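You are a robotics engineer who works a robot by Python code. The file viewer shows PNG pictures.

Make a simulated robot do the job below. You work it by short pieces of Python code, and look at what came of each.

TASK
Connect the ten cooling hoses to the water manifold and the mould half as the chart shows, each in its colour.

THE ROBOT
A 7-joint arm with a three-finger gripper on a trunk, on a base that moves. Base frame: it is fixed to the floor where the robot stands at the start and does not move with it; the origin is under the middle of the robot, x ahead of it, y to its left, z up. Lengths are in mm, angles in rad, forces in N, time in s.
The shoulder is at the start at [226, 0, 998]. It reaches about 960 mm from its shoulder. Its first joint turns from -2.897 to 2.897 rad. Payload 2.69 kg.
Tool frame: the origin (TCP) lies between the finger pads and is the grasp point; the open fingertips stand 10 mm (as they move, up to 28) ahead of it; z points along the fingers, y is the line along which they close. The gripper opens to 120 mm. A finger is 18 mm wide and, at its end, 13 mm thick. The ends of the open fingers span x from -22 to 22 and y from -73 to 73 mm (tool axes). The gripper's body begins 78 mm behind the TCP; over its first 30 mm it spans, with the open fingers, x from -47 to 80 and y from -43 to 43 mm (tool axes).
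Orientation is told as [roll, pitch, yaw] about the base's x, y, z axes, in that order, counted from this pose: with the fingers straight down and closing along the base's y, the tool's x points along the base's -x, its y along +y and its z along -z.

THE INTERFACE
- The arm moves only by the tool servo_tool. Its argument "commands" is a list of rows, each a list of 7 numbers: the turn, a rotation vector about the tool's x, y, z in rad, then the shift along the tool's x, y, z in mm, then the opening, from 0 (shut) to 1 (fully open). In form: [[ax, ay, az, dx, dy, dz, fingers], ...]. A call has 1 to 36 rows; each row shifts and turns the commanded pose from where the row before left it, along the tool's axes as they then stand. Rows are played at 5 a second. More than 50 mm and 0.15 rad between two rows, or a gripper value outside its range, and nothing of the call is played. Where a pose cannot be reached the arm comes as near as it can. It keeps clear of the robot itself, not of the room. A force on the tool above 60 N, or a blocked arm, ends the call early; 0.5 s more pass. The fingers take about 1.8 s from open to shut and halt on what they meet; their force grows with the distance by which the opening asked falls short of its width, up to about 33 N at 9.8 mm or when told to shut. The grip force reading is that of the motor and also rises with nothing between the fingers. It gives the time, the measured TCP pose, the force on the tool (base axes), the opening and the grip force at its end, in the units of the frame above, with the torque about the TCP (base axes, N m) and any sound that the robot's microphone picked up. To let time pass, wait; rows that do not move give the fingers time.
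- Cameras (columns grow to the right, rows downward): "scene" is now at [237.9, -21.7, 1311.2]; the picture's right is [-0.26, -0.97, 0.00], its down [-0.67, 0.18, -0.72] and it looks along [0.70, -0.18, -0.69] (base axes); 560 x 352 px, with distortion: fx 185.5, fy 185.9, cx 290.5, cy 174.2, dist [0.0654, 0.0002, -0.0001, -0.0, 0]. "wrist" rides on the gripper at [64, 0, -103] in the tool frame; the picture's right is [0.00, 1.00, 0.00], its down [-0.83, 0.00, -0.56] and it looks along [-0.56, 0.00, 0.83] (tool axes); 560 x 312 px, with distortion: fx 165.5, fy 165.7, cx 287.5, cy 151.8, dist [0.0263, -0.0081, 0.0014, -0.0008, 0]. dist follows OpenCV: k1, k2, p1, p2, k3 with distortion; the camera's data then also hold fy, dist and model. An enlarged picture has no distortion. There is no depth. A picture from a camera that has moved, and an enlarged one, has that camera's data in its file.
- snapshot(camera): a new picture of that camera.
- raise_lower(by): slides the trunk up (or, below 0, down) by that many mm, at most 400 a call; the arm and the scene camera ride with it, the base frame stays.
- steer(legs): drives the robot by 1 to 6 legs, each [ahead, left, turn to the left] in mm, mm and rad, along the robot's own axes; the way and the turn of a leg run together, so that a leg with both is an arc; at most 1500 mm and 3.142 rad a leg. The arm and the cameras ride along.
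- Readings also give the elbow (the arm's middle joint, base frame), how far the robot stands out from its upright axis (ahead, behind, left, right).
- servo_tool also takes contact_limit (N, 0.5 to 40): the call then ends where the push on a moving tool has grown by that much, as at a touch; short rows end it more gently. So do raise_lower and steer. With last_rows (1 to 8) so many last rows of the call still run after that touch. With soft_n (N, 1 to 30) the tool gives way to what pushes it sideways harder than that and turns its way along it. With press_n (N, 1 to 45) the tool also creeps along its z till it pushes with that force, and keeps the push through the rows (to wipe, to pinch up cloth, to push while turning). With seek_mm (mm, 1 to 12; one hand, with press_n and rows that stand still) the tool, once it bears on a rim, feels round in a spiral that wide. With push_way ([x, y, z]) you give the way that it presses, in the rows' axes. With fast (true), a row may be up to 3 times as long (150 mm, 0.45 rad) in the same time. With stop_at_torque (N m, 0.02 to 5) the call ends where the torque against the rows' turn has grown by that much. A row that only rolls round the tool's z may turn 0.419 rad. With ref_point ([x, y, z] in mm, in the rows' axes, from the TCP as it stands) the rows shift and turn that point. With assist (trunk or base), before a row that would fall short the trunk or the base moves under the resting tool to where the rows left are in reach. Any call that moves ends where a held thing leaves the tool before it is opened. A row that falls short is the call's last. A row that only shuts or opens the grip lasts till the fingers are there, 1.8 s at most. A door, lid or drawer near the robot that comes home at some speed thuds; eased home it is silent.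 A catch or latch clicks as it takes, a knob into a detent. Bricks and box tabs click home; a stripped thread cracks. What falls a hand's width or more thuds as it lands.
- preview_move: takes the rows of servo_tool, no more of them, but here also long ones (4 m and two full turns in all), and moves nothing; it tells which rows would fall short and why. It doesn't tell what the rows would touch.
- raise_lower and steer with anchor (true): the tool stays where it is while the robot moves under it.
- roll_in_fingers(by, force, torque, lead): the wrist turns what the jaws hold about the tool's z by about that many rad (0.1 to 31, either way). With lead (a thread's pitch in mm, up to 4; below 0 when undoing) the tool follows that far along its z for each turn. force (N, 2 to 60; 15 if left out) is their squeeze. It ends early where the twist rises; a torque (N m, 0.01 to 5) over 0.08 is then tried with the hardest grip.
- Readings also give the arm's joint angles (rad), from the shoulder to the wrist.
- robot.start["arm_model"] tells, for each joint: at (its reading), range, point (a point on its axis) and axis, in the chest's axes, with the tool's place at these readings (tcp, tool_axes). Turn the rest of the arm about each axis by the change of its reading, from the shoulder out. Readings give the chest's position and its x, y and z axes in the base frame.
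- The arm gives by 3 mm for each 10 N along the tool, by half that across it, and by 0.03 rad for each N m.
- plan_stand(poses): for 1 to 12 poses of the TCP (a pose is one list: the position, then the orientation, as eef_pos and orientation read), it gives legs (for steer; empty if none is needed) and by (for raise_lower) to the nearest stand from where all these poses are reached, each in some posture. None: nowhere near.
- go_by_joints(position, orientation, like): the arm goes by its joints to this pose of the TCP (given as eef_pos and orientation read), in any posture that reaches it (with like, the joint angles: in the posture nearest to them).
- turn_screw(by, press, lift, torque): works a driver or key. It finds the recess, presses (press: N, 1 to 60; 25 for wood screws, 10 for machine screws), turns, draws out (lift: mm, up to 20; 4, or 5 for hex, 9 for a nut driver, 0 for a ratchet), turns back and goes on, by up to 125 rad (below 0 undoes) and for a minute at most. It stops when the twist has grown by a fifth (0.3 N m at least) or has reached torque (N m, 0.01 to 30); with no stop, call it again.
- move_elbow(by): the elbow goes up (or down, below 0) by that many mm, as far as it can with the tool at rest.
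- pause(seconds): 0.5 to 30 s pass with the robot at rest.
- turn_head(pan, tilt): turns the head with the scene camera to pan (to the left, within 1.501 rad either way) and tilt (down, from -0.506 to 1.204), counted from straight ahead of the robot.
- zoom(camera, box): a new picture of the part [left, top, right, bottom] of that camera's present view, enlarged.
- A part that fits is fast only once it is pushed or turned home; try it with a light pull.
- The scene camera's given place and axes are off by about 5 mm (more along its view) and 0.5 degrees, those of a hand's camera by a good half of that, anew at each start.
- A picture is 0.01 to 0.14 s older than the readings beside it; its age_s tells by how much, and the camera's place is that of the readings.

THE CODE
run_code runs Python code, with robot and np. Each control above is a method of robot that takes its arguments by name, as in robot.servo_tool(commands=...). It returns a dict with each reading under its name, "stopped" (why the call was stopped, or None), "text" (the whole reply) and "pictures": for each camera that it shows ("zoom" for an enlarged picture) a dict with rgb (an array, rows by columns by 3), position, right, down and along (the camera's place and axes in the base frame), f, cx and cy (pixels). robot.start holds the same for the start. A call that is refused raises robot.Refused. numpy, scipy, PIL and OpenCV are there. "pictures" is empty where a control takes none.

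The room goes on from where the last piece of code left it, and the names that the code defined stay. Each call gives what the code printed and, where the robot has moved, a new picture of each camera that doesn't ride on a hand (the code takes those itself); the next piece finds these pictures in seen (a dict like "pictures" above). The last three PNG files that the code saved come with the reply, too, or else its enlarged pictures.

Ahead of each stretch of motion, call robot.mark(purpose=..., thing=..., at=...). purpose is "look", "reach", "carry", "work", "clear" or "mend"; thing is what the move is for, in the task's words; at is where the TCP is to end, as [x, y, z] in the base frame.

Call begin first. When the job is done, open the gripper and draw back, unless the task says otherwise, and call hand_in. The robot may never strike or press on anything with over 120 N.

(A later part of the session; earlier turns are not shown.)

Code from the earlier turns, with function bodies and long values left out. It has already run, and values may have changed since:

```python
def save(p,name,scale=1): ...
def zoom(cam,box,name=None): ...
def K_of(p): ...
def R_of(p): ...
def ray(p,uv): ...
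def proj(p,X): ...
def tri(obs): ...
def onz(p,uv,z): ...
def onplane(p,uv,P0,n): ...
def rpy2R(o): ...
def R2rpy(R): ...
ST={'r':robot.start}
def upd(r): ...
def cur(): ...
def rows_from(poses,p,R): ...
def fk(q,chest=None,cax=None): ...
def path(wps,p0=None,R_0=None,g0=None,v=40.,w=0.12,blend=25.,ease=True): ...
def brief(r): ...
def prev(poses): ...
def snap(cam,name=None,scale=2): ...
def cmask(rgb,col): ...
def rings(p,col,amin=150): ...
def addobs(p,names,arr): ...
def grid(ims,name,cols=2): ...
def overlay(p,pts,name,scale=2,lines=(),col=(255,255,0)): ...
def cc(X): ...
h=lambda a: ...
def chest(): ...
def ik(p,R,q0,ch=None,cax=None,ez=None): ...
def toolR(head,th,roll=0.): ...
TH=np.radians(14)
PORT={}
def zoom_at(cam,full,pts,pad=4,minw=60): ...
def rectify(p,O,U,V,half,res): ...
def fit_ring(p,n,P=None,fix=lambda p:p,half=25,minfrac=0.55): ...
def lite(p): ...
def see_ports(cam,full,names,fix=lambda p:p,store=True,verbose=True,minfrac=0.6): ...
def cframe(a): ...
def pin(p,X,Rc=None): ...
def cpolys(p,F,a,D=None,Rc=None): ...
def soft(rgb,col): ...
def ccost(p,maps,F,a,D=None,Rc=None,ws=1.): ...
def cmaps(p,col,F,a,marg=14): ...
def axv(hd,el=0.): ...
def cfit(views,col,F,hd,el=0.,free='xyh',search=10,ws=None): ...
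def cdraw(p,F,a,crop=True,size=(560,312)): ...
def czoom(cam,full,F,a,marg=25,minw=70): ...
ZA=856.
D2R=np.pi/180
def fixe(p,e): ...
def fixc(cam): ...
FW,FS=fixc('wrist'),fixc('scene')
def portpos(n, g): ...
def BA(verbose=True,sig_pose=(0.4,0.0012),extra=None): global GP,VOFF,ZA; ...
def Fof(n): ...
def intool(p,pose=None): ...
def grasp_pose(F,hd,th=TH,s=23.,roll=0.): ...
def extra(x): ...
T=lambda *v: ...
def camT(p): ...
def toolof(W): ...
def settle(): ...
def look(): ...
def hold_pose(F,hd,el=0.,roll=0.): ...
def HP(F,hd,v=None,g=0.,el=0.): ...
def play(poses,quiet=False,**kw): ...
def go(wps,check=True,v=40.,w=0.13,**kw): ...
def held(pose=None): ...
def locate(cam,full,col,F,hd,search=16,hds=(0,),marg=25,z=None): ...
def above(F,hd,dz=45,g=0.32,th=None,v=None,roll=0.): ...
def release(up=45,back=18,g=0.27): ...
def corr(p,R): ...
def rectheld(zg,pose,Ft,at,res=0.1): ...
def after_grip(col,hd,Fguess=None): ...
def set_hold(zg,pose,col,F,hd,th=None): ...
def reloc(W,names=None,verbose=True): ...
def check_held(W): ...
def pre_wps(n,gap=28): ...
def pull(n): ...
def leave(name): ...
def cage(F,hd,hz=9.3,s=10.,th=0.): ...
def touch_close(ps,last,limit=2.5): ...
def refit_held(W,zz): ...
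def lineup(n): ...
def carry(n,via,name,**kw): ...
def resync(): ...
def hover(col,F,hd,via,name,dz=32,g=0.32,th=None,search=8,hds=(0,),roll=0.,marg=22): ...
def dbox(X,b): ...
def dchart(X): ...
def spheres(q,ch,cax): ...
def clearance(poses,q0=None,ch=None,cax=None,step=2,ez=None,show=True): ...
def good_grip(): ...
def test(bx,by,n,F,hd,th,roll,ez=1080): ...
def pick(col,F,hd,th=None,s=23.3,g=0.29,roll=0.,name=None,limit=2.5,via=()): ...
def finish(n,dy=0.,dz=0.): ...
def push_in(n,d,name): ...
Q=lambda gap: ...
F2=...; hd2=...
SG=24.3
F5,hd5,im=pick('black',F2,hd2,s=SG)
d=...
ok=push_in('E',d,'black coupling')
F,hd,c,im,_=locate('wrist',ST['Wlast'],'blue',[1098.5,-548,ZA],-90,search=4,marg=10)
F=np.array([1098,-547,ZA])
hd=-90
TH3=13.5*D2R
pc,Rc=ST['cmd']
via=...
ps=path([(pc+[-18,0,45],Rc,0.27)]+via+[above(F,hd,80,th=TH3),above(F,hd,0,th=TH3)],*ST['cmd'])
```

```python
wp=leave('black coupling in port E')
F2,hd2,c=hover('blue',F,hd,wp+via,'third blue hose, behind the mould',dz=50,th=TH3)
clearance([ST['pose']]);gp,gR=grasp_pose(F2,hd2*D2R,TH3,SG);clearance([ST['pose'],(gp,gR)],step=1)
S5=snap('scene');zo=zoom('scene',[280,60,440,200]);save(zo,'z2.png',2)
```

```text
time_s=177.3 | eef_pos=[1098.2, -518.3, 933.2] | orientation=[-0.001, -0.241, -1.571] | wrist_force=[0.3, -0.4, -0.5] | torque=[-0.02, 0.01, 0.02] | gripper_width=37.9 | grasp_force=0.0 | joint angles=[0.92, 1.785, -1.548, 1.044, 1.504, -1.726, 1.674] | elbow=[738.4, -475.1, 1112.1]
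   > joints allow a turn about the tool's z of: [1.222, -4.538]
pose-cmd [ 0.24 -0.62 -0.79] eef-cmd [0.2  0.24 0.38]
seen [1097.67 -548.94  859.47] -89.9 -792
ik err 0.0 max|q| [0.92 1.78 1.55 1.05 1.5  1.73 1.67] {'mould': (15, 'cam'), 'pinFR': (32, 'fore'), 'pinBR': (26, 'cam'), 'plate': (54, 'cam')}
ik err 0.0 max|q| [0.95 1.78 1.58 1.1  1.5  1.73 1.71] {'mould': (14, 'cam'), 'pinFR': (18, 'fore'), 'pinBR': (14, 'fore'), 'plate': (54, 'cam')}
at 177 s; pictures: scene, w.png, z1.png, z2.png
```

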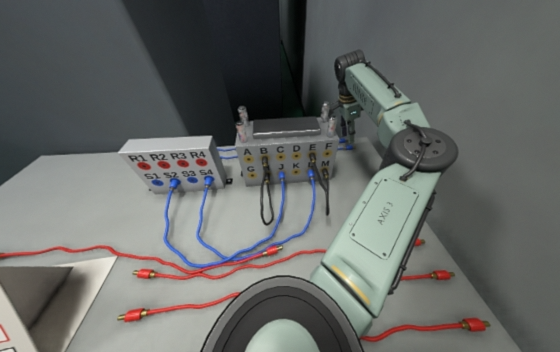

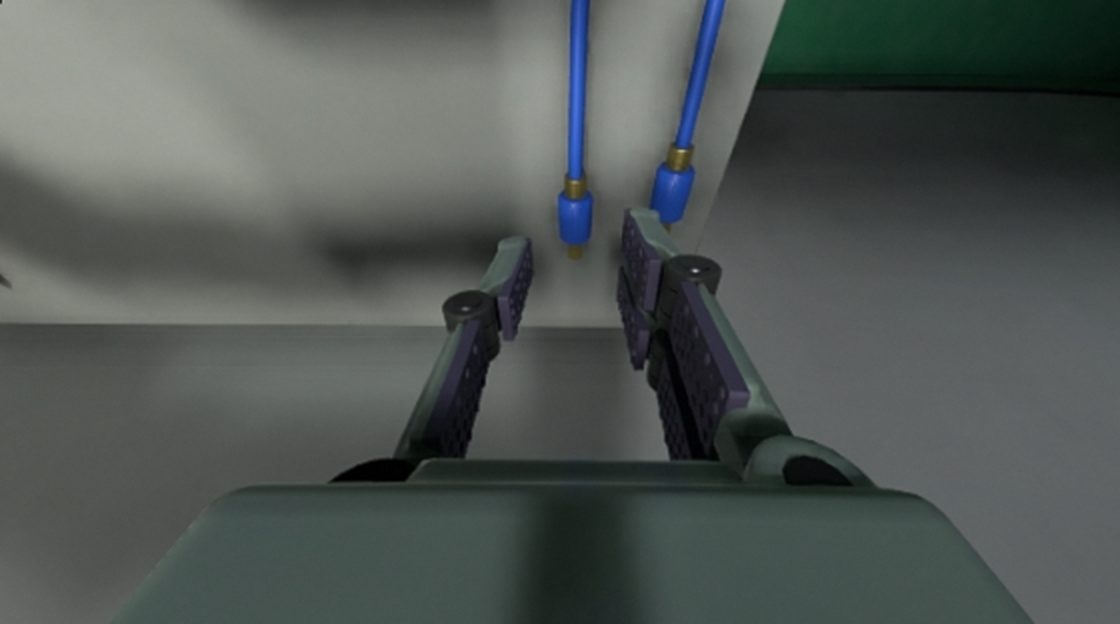

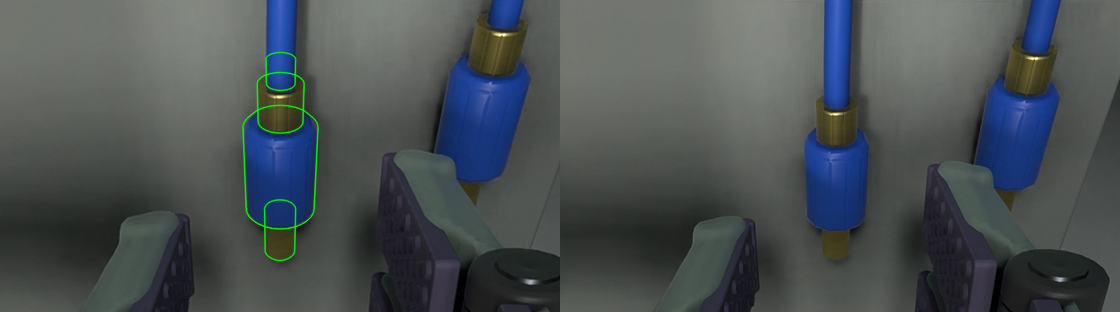

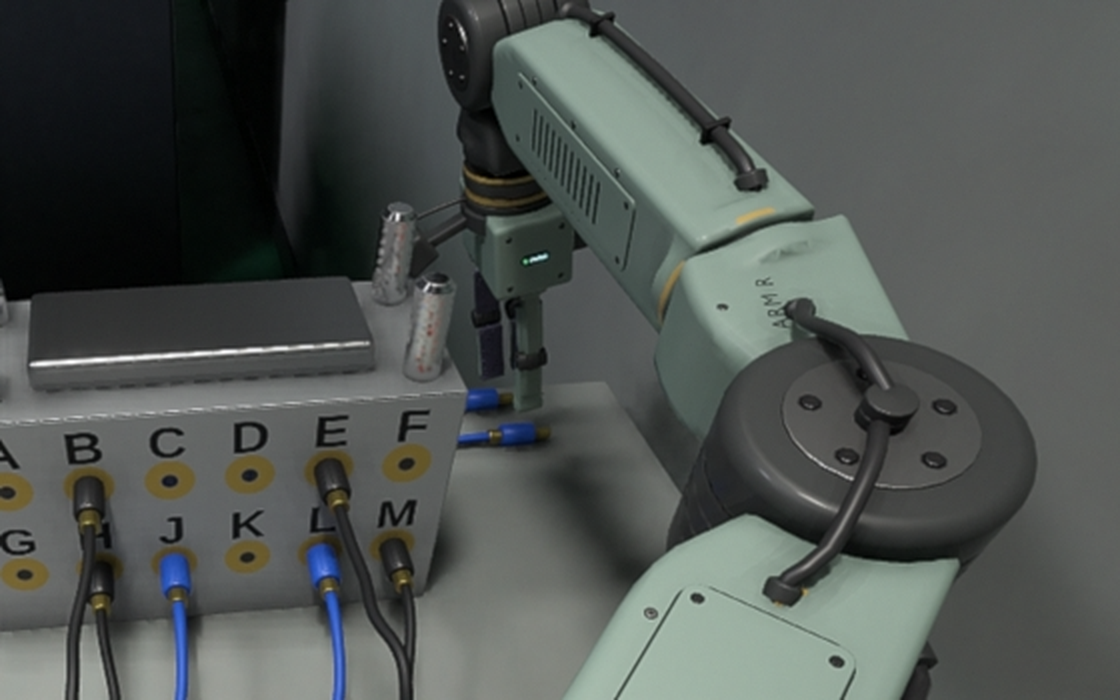

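```python
W=snap('wrist');F4b,hd4b,c,im,_=locate('wrist',W,'blue',[1151,-533,ZA],-90,search=8,marg=15);print('blue4',F4b,hd4b,c)
F5,hd5,im2=pick('blue',F2,hd2,th=TH3,s=SG);grid([im,im2],'z2.png');print(good_grip())
up=[HP(F5+[2,-3,30],hd5,20),HP([1103,-585,1000],-82,el=5),HP([1103,-592,1250],-55,el=45),HP([1098,-590,1530],-35,el=85)]
ps=path(up,*ST['cmd']);clearance(ps);prev(ps)
```

```text
blue4 [1148.05 -533.56  860.06] -89.5301474644677 -663.2698893446144
time_s=181.8 | eef_pos=[1097.9, -517.9, 882.5] | orientation=[-0.001, -0.231, -1.568] | wrist_force=[0.8, -0.1, 0.5] | torque=[-0.02, 0.06, 0.03] | gripper_width=18.7 | grasp_force=33.0 | joint angles=[0.942, 1.724, -1.583, 1.093, 1.484, -1.665, 1.705] | elbow=[736.2, -483.5, 1084.3]
   > mean force: [-0.3, -0.07, -0.14]
   > joints allow a turn about the tool's z of: [1.222, -4.712]
   > a touch in row 11; it went on from row 15
held F [1098.23 -547.85  859.71] hd -89.9 cost -676 | tool F [-23.56   0.39  28.67] a [-973.35    0.26  229.31] s 24.2 zg 23.1 | free fit [-25.     0.38  31.44] TCP z 882.2 cmd z 882.4
True
ik err 0.0 max|q| [1.32 2.16 1.58 1.38 1.5  1.75 1.7 ] {'mould': (15, 'cam'), 'pinFR': (18, 'fore'), 'pinBR': (17, 'fore'), 'plate': (60, 'cam')}
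every row is in reach
at 182 s; pictures: scene, z2.png
```

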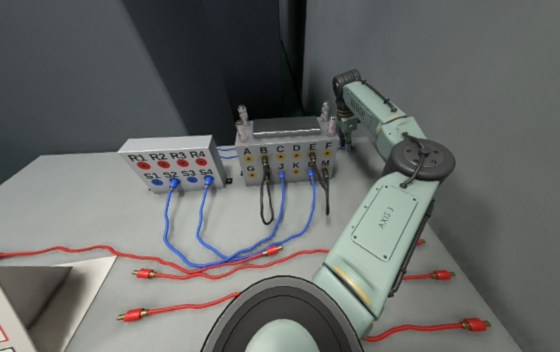

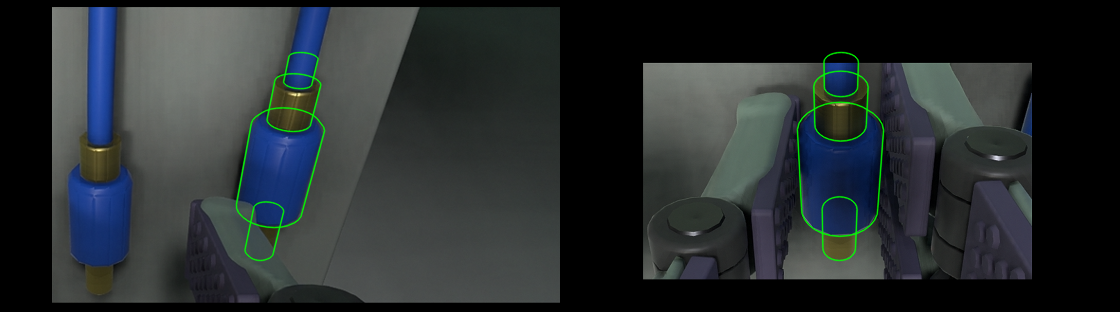

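```python
robot.mark(purpose='carry',thing='third blue hose coupling to mould port G',at=list(map(float,HP(PORT['G']-[28,0,0],0)[0])))
r=go(up,v=30)
W=look();S5=snap('scene','s.png')
```

```text
time_s=186.8 | eef_pos=[1080.6, -575.7, 1503.0] | orientation=[-3.128, -1.434, 2.52] | wrist_force=[-0.2, -0.5, -0.3] | torque=[0.01, 0.01, 0.06] | gripper_width=18.7 | grasp_force=32.8 | joint angles=[1.117, 1.967, -0.764, 1.229, 0.585, -1.096, 0.663] | elbow=[661.8, -494.8, 1191.3]
   > joints allow a turn about the tool's z of: [3.84, -0.698]
at 187 s; pictures: scene, s.png
```

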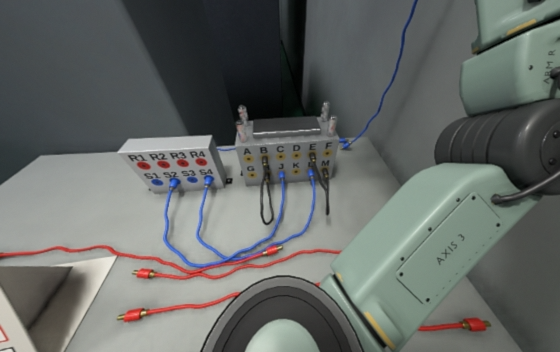

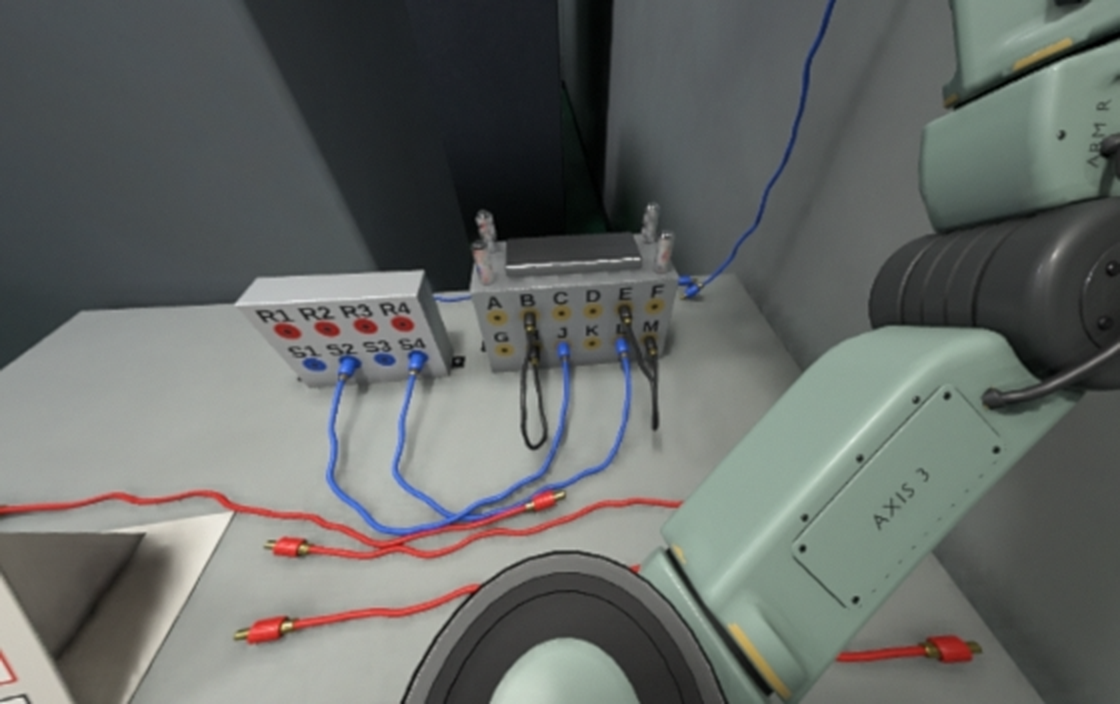

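```python
via=[HP([920,-580,1520],-22,el=82),HP([880,-490,1370],-5,el=55),HP([825,-330,1190],10,el=22),HP([810,-175,1055],8),HP([840,-146,965],0)]
ps=path(via+pre_wps('G'),*ST['cmd'],v=32);clearance(ps);prev(ps);print(len(ps))
```

```text
ik err 0.0 max|q| [1.54 2.02 1.34 2.4  2.21 1.9  1.37] {'manifold': (68, 'body'), 'mould': (31, 'body'), 'pinFL': (47, 'body'), 'wall': (52, 'elbow'), 'plate': (54, 'body')}
every row is in reach
33
at 187 s; pictures: scene
```

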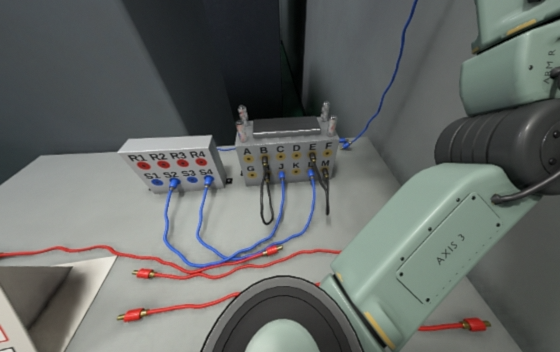

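```python
d=carry('G',via,'third blue hose coupling',v=32)
S5=snap('scene','z2.png')
```

```text
time_s=194.4 | eef_pos=[880.3, -145.2, 929.7] | orientation=[-0.004, -0.231, 0.004] | wrist_force=[0.4, -0.3, 0.7] | torque=[0.0, 0.03, 0.0] | gripper_width=18.7 | grasp_force=32.8 | joint angles=[1.004, 1.859, -1.29, 2.302, 1.745, -1.529, 1.342] | elbow=[714.1, -488.1, 1141.5]
   > joints allow a turn about the tool's z of: [1.745, -4.363]
reloc ['S3', 'S4', 'R3', 'R4', 'G', 'J', 'K', 'L', 'C', 'D', 'E'] shift [ 0.24 -0.05 -0.05] rot [1.03 0.17 0.63] cost 3.7
G tip to port [12.39  0.1  -0.89] axis [999.99   4.14  -1.51] pose-cmd [-0.35 -0.23  0.96]
in-hand change: along 0.0 side 0.3 yaw 0.5 deg, tip side 0.6 -614
at 194 s; pictures: scene, w.png, z1.png, z2.png
```

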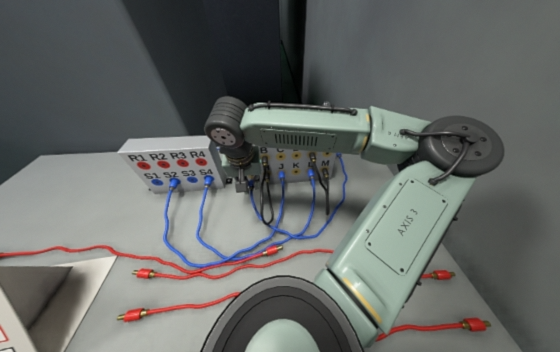

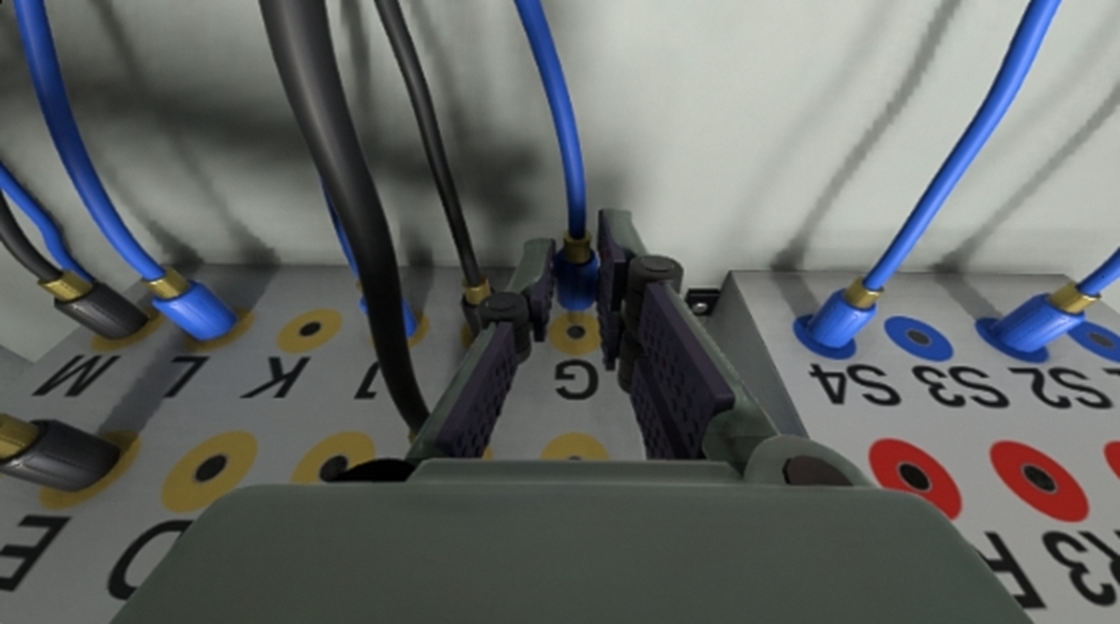

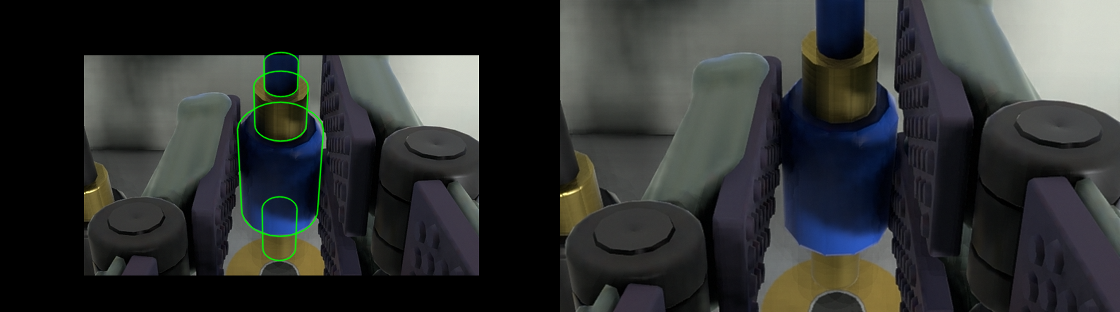

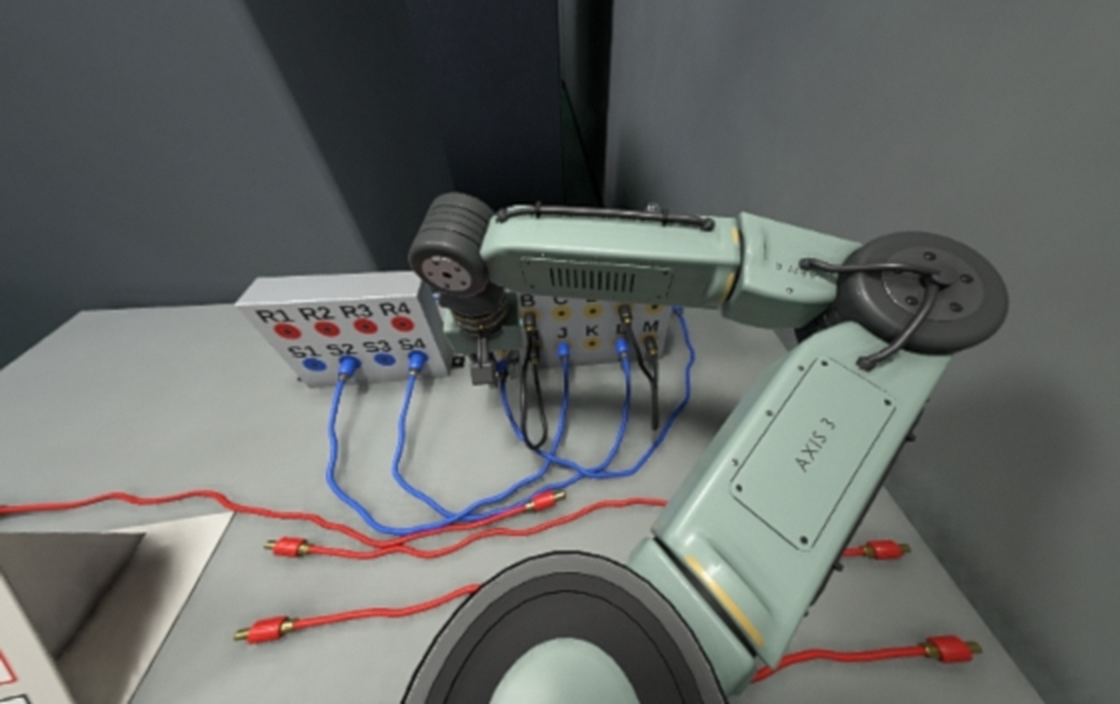

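```python
ok=push_in('G',d,'blue coupling');print(ok)
S5=snap('scene');zo=zoom('scene',[230,120,390,260]);save(zo,'z1.png',2)
g=onz(FS(S5),(339,155),ZA);print(g);zo2=zoom('scene',[310,135,370,185]);save(zo2,'z2.png',2)
```

```text
time_s=197.8 | eef_pos=[909.6, -144.1, 928.5] | orientation=[-0.007, -0.218, 0.004] | wrist_force=[-17.7, -2.3, 3.2] | torque=[-0.01, 0.27, -0.02] | gripper_width=18.7 | grasp_force=32.6 | joint angles=[0.958, 1.857, -1.335, 2.201, 1.731, -1.529, 1.278] | elbow=[723.2, -477.2, 1141.3]
   > joints allow a turn about the tool's z of: [1.745, -4.189]
   > heard: snap
pull force [8.79, 0.0, -1.01] gap [-0.89 -0.53  0.91] []
True
[1054.3  -478.41  860.06]
at 199 s; pictures: scene, z1.png, z2.png
```

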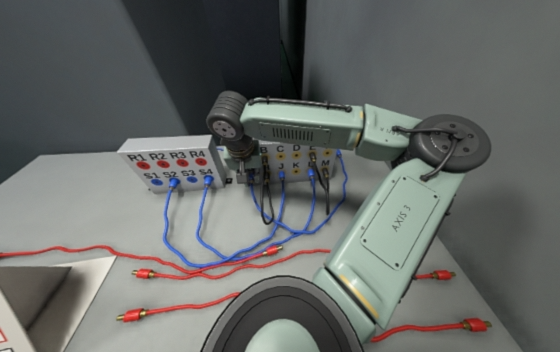

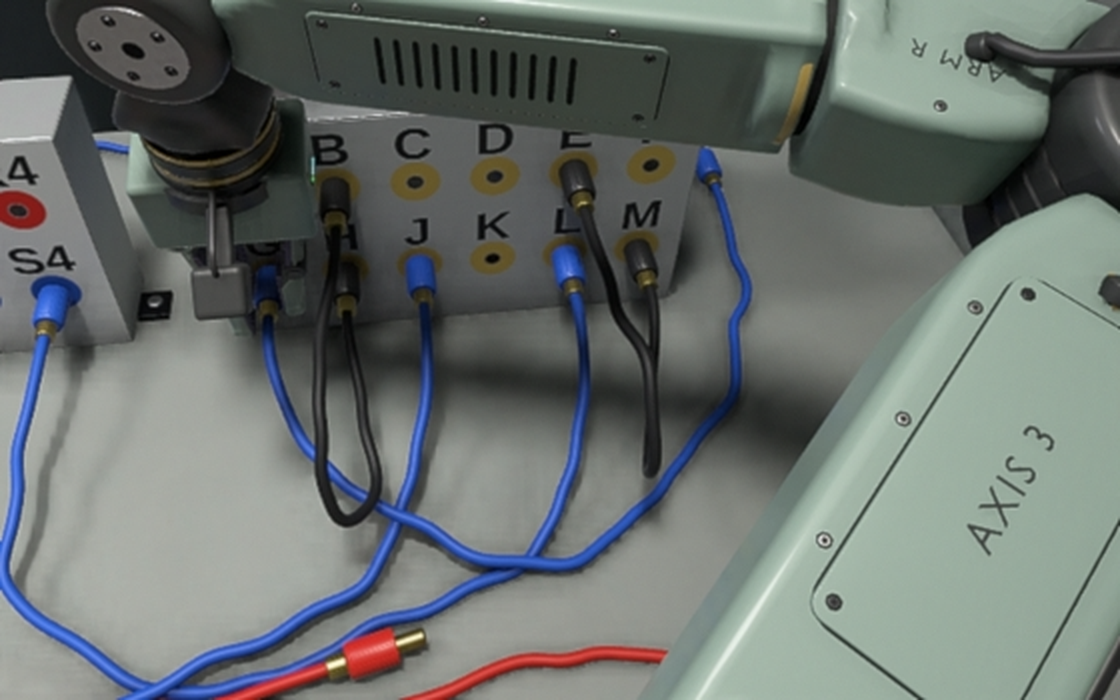

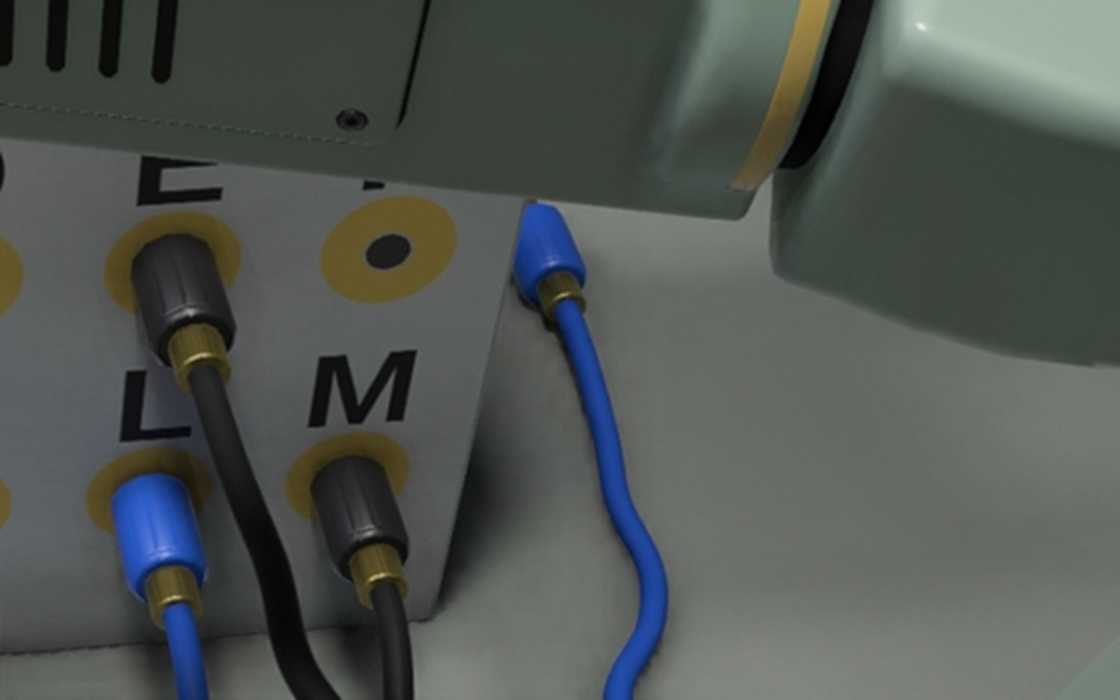

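```python
F,hd,c,im,_=locate('scene',S5,'blue',g+[12,0,0],5,hds=(-10,0,10),search=8);print(F,hd,c);grid([im],'z2.png')
def leave(name,g=0.245,up=45):
    robot.mark(purpose='clear',thing=name,at=list(map(float,ST['cmd'][0]+[-18,0,up])));return release(up=up,g=g)
pc,Rc=ST['cmd']
via=[(pc+[-35,0,115],Rc,0.245),([860,-330,1060],toolR(0,TH),0.3),([890,-490,1045],toolR(0,TH),0.32),([1000,-495,990],toolR(hd*D2R,TH),0.32)]
ps=path([(pc+[-18,0,45],Rc,0.27)]+via+[above(F,hd,57),above(F,hd,0)],*ST['cmd']);clearance(ps,step=1)
```

```text
[1077.89 -481.17  860.06] -3.2997378534190687 -319.8809071220667
ik err 0.0 max|q| [1.53 1.95 1.31 2.24 1.98 1.89 1.3 ] {'manifold': (59, 'body'), 'mould': (9, 'body'), 'pinFL': (26, 'body'), 'pinFR': (28, 'fore'), 'pinBR': (34, 'wrist'), 'wall': (48, 'elbow'), 'plate': (32, 'body')}
at 199 s; pictures: z2.png
```

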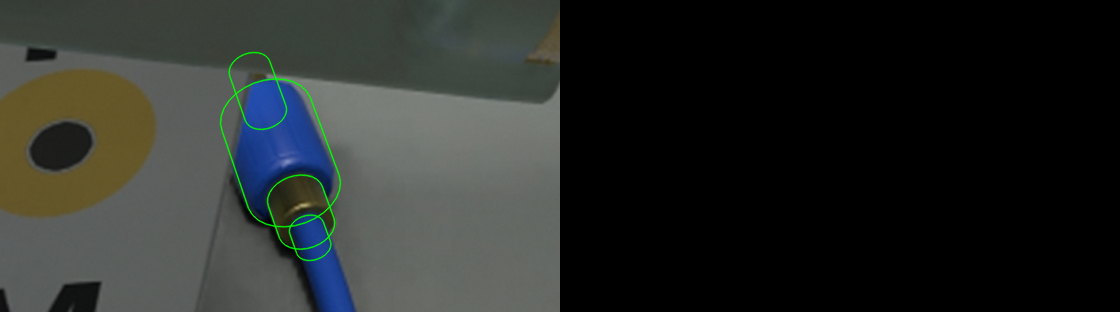

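```python
wp=leave('blue coupling in port G')
F2,hd2,c=hover('blue',F,0,wp+via,'third blue hose, other coupling',search=12,hds=(-8,0,8))
```

```text
time_s=204.0 | eef_pos=[1050.5, -480.3, 915.4] | orientation=[0.002, -0.241, -0.002] | wrist_force=[0.3, 0.4, -0.6] | torque=[0.04, 0.02, -0.02] | gripper_width=37.9 | grasp_force=0.1 | joint angles=[1.251, 1.653, -1.374, 1.52, 1.58, -1.538, 0.281] | elbow=[646.3, -547.3, 1068.0]
   > joints allow a turn about the tool's z of: [2.793, -3.142]
pose-cmd [ 0.01  0.19 -2.58] eef-cmd [1.31 0.87 0.45]
seen [1078.12 -478.65  858.54] -0.7 -774
at 204 s; pictures: scene, w.png, z1.png
```

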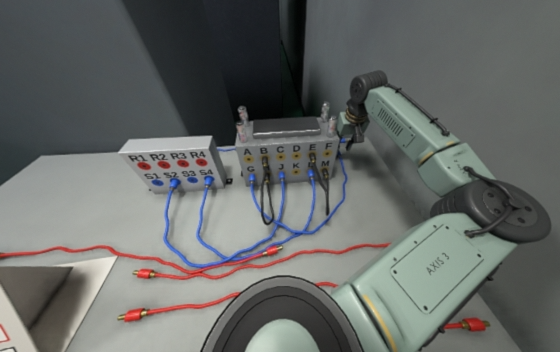

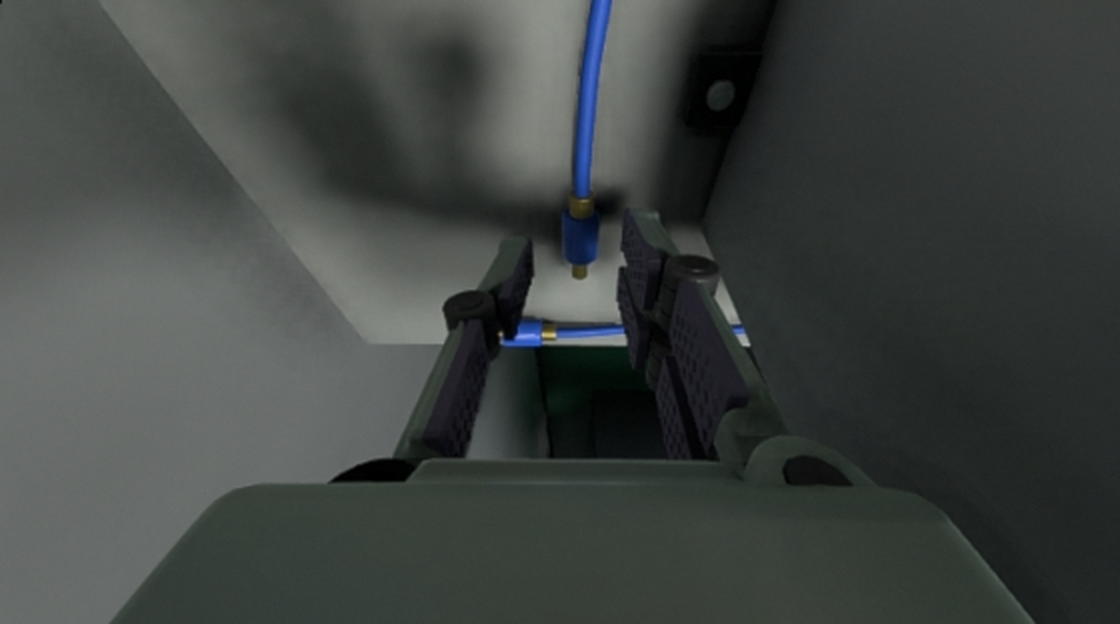

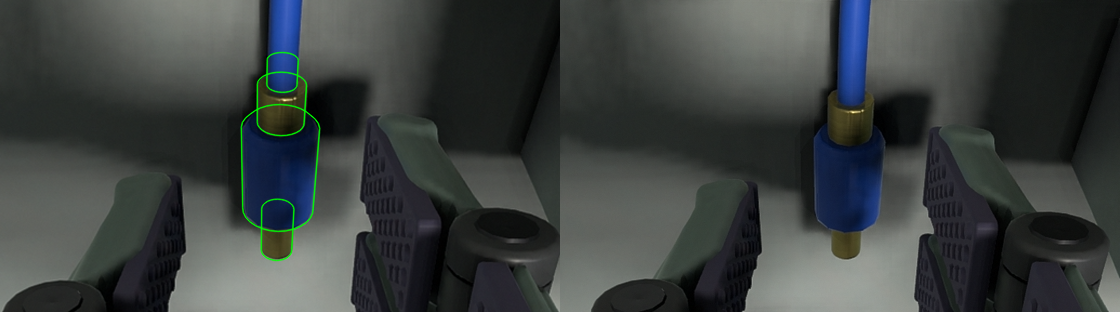

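```python
F5,hd5,im=pick('blue',F2,hd2,s=SG);grid([im],'z2.png');print(good_grip())
via=[HP(F5+[-3,-6,32],hd5,20),HP([970,-520,1060],0,el=10),HP([880,-390,1200],0,el=22),HP([855,-100,1220],0,el=22),HP([850,120,1080],0,el=6),HP([865,140,960],0)]
ps=path(via+pre_wps('S1')+[HP(PORT['S1'],0)],*ST['cmd'],v=36);q=clearance(ps);prev(ps);print(len(ps),q,fk(q,*chest())[2][3])
for ez in(1060,1100,1150,1200): clearance([ps[-1]],q0=q,ez=ez)
```

```text
time_s=207.8 | eef_pos=[1050.3, -477.7, 882.1] | orientation=[0.003, -0.242, -0.013] | wrist_force=[-1.0, -0.2, -0.6] | torque=[0.01, 0.02, -0.01] | gripper_width=19.3 | grasp_force=32.9 | joint angles=[1.262, 1.604, -1.403, 1.559, 1.531, -1.508, 0.311] | elbow=[644.6, -546.8, 1049.4]
   > mean force: [-0.02, -0.02, 0.13]
   > joints allow a turn about the tool's z of: [2.618, -3.316]
   > a touch in row 9; it went on from row 13
held F [1077.76 -478.05  859.96] hd -0.9 cost -692 | tool F [-24.21   0.2   29.3 ] a [-970.89   -5.81  239.47] s 24.9 zg 23.3 | free fit [-25.26   0.19  31.18] TCP z 882.6 cmd z 882.4
True
ik err 0.0 max|q| [1.69 2.16 1.5  2.08 2.1  1.95 1.78] {'manifold': (5, 'body'), 'mould': (21, 'body'), 'pinFL': (61, 'elbow'), 'pinFR': (32, 'fore'), 'pinBR': (35, 'body'), 'wall': (50, 'elbow'), 'plate': (64, 'wrist'), 'chart': (36, 'cam')}
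every row is in reach
37 [ 0.11  1.88 -1.5   1.75  1.64 -1.6   1.64] [ 845.21 -222.07 1142.56]
ik err 0.0 max|q| [0.07 1.62 1.29 1.75 1.42 1.86 1.63] {'manifold': (5, 'body'), 'mould': (2, 'elbow'), 'pinFL': (29, 'elbow'), 'plate': (19, 'elbow')}
ik err 0.0 max|q| [0.1  1.74 1.39 1.75 1.53 1.73 1.64] {'manifold': (5, 'body'), 'mould': (28, 'elbow'), 'pinFL': (39, 'elbow'), 'plate': (36, 'elbow')}
ik err 0.0 max|q| [0.11 1.9  1.52 1.75 1.66 1.58 1.64] {'manifold': (5, 'body'), 'pinFL': (66, 'elbow')}
ik err 0.0 max|q| [0.11 2.06 1.66 1.75 1.8  1.41 1.61] {'manifold': (5, 'body')}
at 208 s; pictures: scene, z2.png
```

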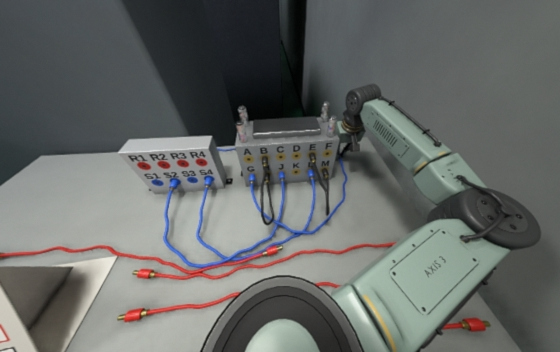

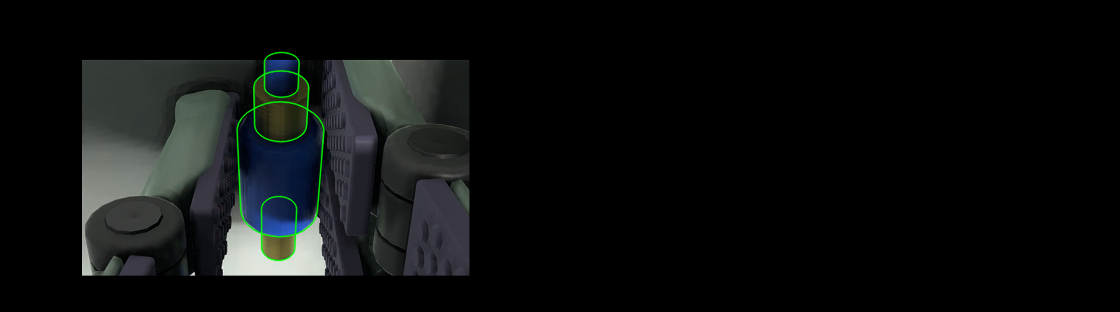

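```python
robot.mark(purpose='carry',thing='third blue hose coupling to manifold port S1',at=list(map(float,HP(PORT['S1']-[28,0,0],0)[0])))
r=go(via[:-1],v=36)
S5=snap('scene','z2.png');W=look();save(W,'w.png',2)
```

```text
time_s=214.4 | eef_pos=[815.1, 120.5, 1097.8] | orientation=[0.001, -0.352, 0.014] | wrist_force=[-0.7, -0.3, 0.3] | torque=[-0.03, 0.01, -0.02] | gripper_width=19.3 | grasp_force=33.6 | joint angles=[0.119, 2.084, -1.166, 1.81, 1.827, -1.874, 1.763] | elbow=[808.1, -220.6, 1219.7]
   > joints allow a turn about the tool's z of: [1.222, -4.712]
at 214 s; pictures: scene, z2.png, w.png
```

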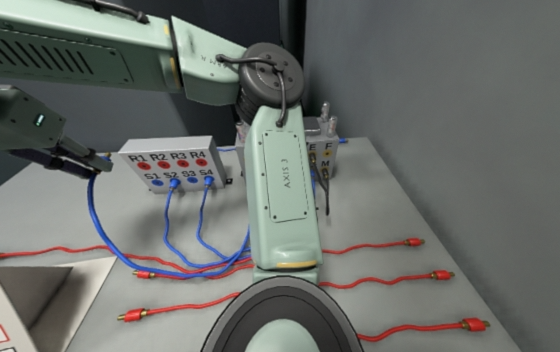

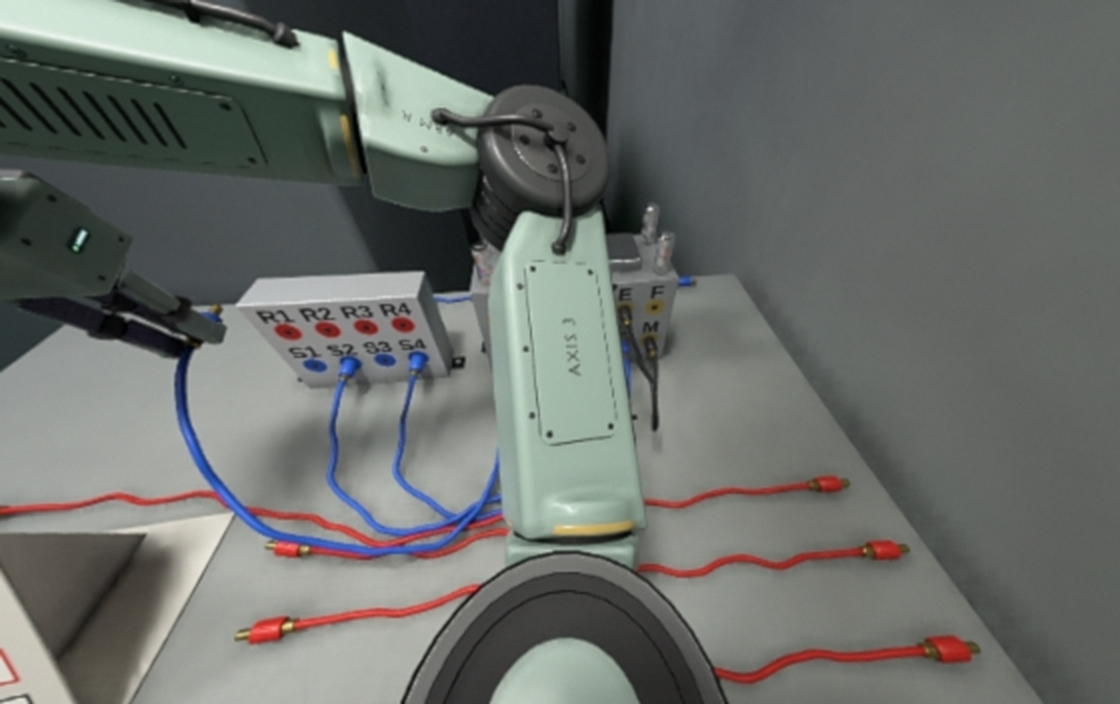

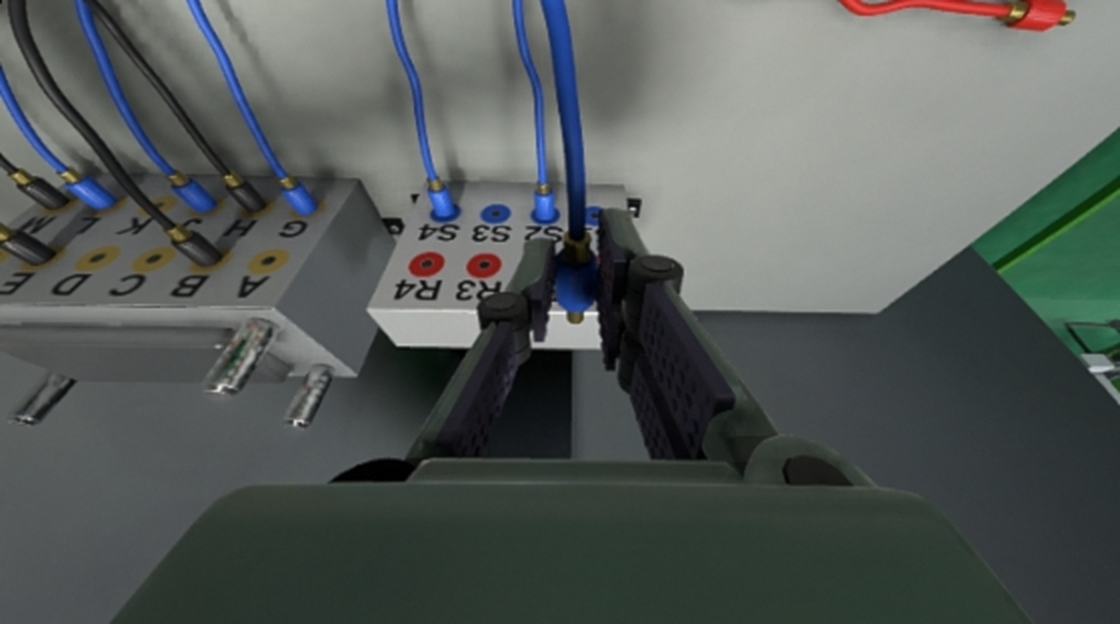

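```python
d=carry('S1',via[-1:],'third blue hose coupling',v=34)
clearance([HP(PORT['S1'],0)])
```

```text
time_s=216.4 | eef_pos=[875.1, 140.0, 927.1] | orientation=[0.001, -0.245, 0.006] | wrist_force=[0.4, -0.4, 0.0] | torque=[-0.03, 0.02, -0.01] | gripper_width=19.3 | grasp_force=32.4 | joint angles=[0.112, 1.834, -1.449, 1.833, 1.618, -1.655, 1.723] | elbow=[847.9, -224.5, 1126.4]
   > joints allow a turn about the tool's z of: [1.222, -4.712]
reloc ['S1', 'S3', 'S4', 'R3', 'R4'] shift [-1.5   1.29  0.68] rot [-0.73 -0.28  0.28] cost 2.5
S1 tip to port [14.83  0.37  2.24] axis [1000.      1.28   -0.41] pose-cmd [-2.82 -0.39 -2.22]
in-hand change: along -0.0 side 0.1 yaw 0.4 deg, tip side 0.3 -612
ik err 0.0 max|q| [0.11 1.83 1.46 1.75 1.6  1.65 1.64] {'manifold': (5, 'body'), 'mould': (52, 'elbow'), 'pinFL': (52, 'elbow'), 'plate': (56, 'elbow')}
at 216 s; pictures: scene, w.png, z1.png
```

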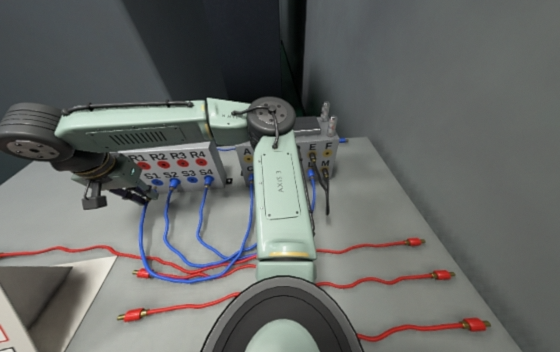

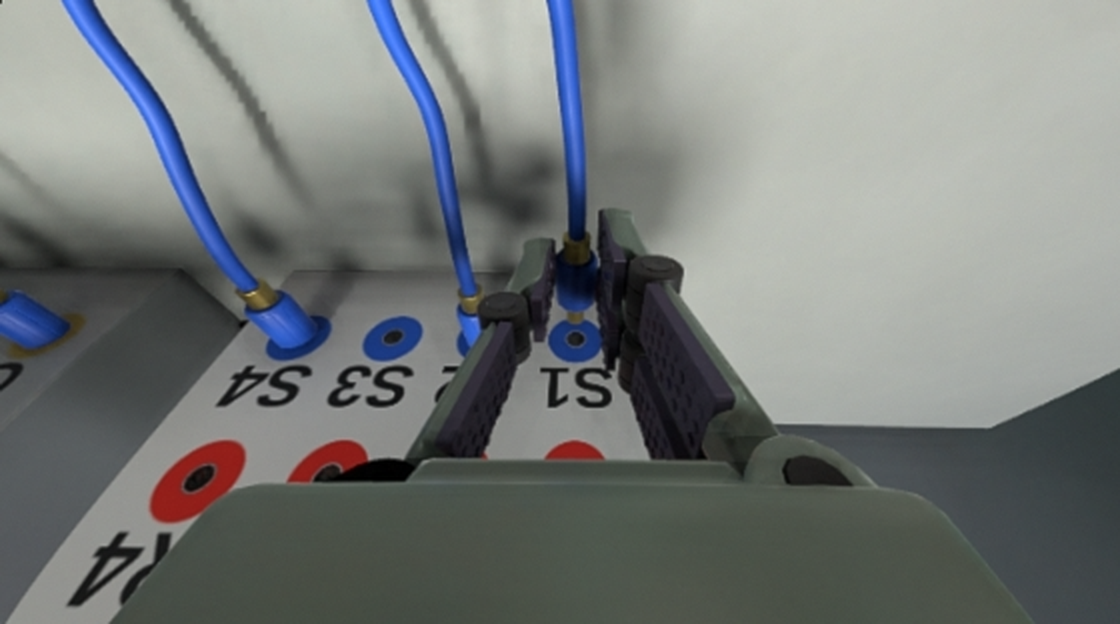

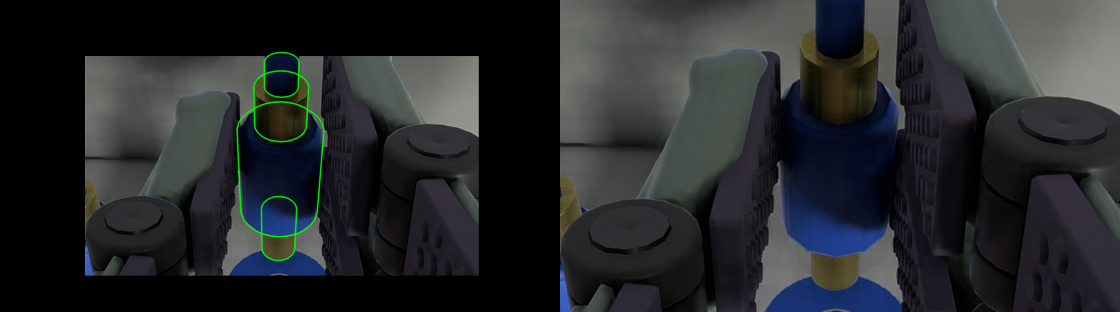

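```python
ok=push_in('S1',d,'blue coupling');print(ok)
TH4=5*D2R;RO4=10*D2R;F=F4b.copy();hd=hd4b
pc,Rc=ST['cmd']
via=[(pc+[-35,-10,110],Rc,0.245),([850,-150,1075],toolR(0,TH),0.3),([860,-420,1065],toolR(-15*D2R,TH),0.3),([930,-555,1030],toolR(-35*D2R,10*D2R,4*D2R),0.3),([1090,-550,1000],toolR(-70*D2R,TH4,RO4),0.3)]
ps=path([(pc+[-18,0,45],Rc,0.27)]+via+[above(F,hd,65,th=TH4,roll=RO4),above(F,hd,0,th=TH4,roll=RO4)],*ST['cmd']);clearance(ps,step=1);prev(ps);print(len(ps))
```

```text
time_s=220.0 | eef_pos=[908.0, 139.7, 929.2] | orientation=[-0.002, -0.23, 0.009] | wrist_force=[-13.2, -1.3, -2.5] | torque=[-0.06, 0.32, -0.07] | gripper_width=19.3 | grasp_force=32.7 | joint angles=[0.11, 1.827, -1.464, 1.735, 1.613, -1.648, 1.623] | elbow=[846.4, -220.2, 1126.3]
   > joints allow a turn about the tool's z of: [1.396, -4.538]
   > heard: snap
pull force [7.2, 2.74, -2.73] gap [-1.29 -0.06  0.56] []
True
ik err 0.0 max|q| [1.48 1.97 1.45 2.17 1.93 2.01 1.66] {'manifold': (8, 'body'), 'mould': (28, 'fore'), 'pinFL': (53, 'elbow'), 'pinFR': (29, 'fore'), 'pinBR': (33, 'fore'), 'wall': (49, 'elbow'), 'backwall': (62, 'body'), 'plate': (58, 'elbow')}
every row is in reach
33
at 221 s; pictures: scene, 852_zoom.png, 853_zoom.png, 854_zoom.png
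```

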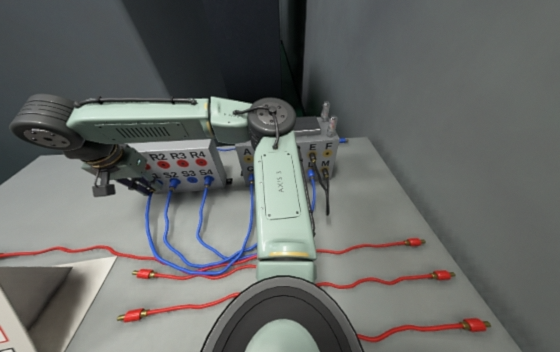

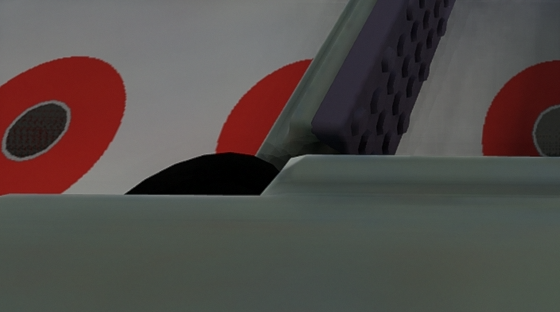

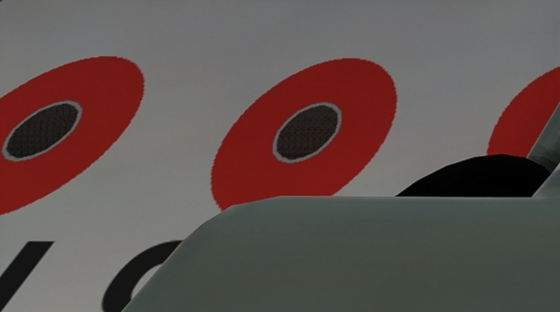

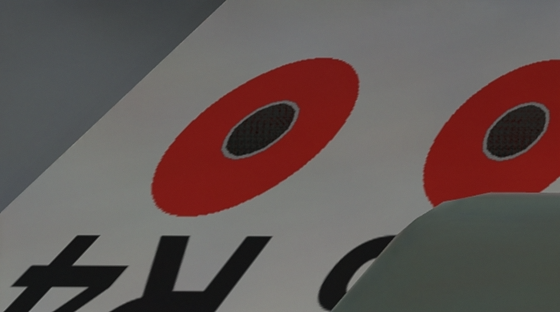

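```python
wp=leave('blue coupling in port S1')
F2,hd2,c=hover('blue',F,hd,wp+via,'fourth blue hose, behind the mould',dz=40,th=TH4,roll=RO4,g=0.29)
gp,gR=grasp_pose(F2,hd2*D2R,TH4,SG,RO4);clearance([ST['pose'],(gp,gR)],step=1)
S5=snap('scene');zo=zoom('scene',[280,60,440,200]);save(zo,'z2.png',2)
```

```text
time_s=228.2 | eef_pos=[1144.5, -507.9, 919.8] | orientation=[0.178, -0.089, -1.577] | wrist_force=[-0.5, -0.5, 0.3] | torque=[-0.01, 0.0, 0.0] | gripper_width=35.1 | grasp_force=0.1 | joint angles=[0.913, 1.726, -1.485, 0.969, 1.552, -1.557, 1.63] | elbow=[743.9, -475.3, 1093.4]
   > joints allow a turn about the tool's z of: [1.396, -4.538]
pose-cmd [-1.56  0.56 -1.04] eef-cmd [ 0.16  0.92 -0.16]
seen [1147.27 -532.21  859.62] -90.1 -821
ik err 0.0 max|q| [0.92 1.72 1.51 1.   1.55 1.56 1.66] {'mould': (39, 'fore'), 'pinFR': (29, 'fore'), 'pinBR': (31, 'fore'), 'backwall': (62, 'body'), 'plate': (69, 'fore')}
at 228 s; pictures: scene, w.png, z1.png, z2.png
```

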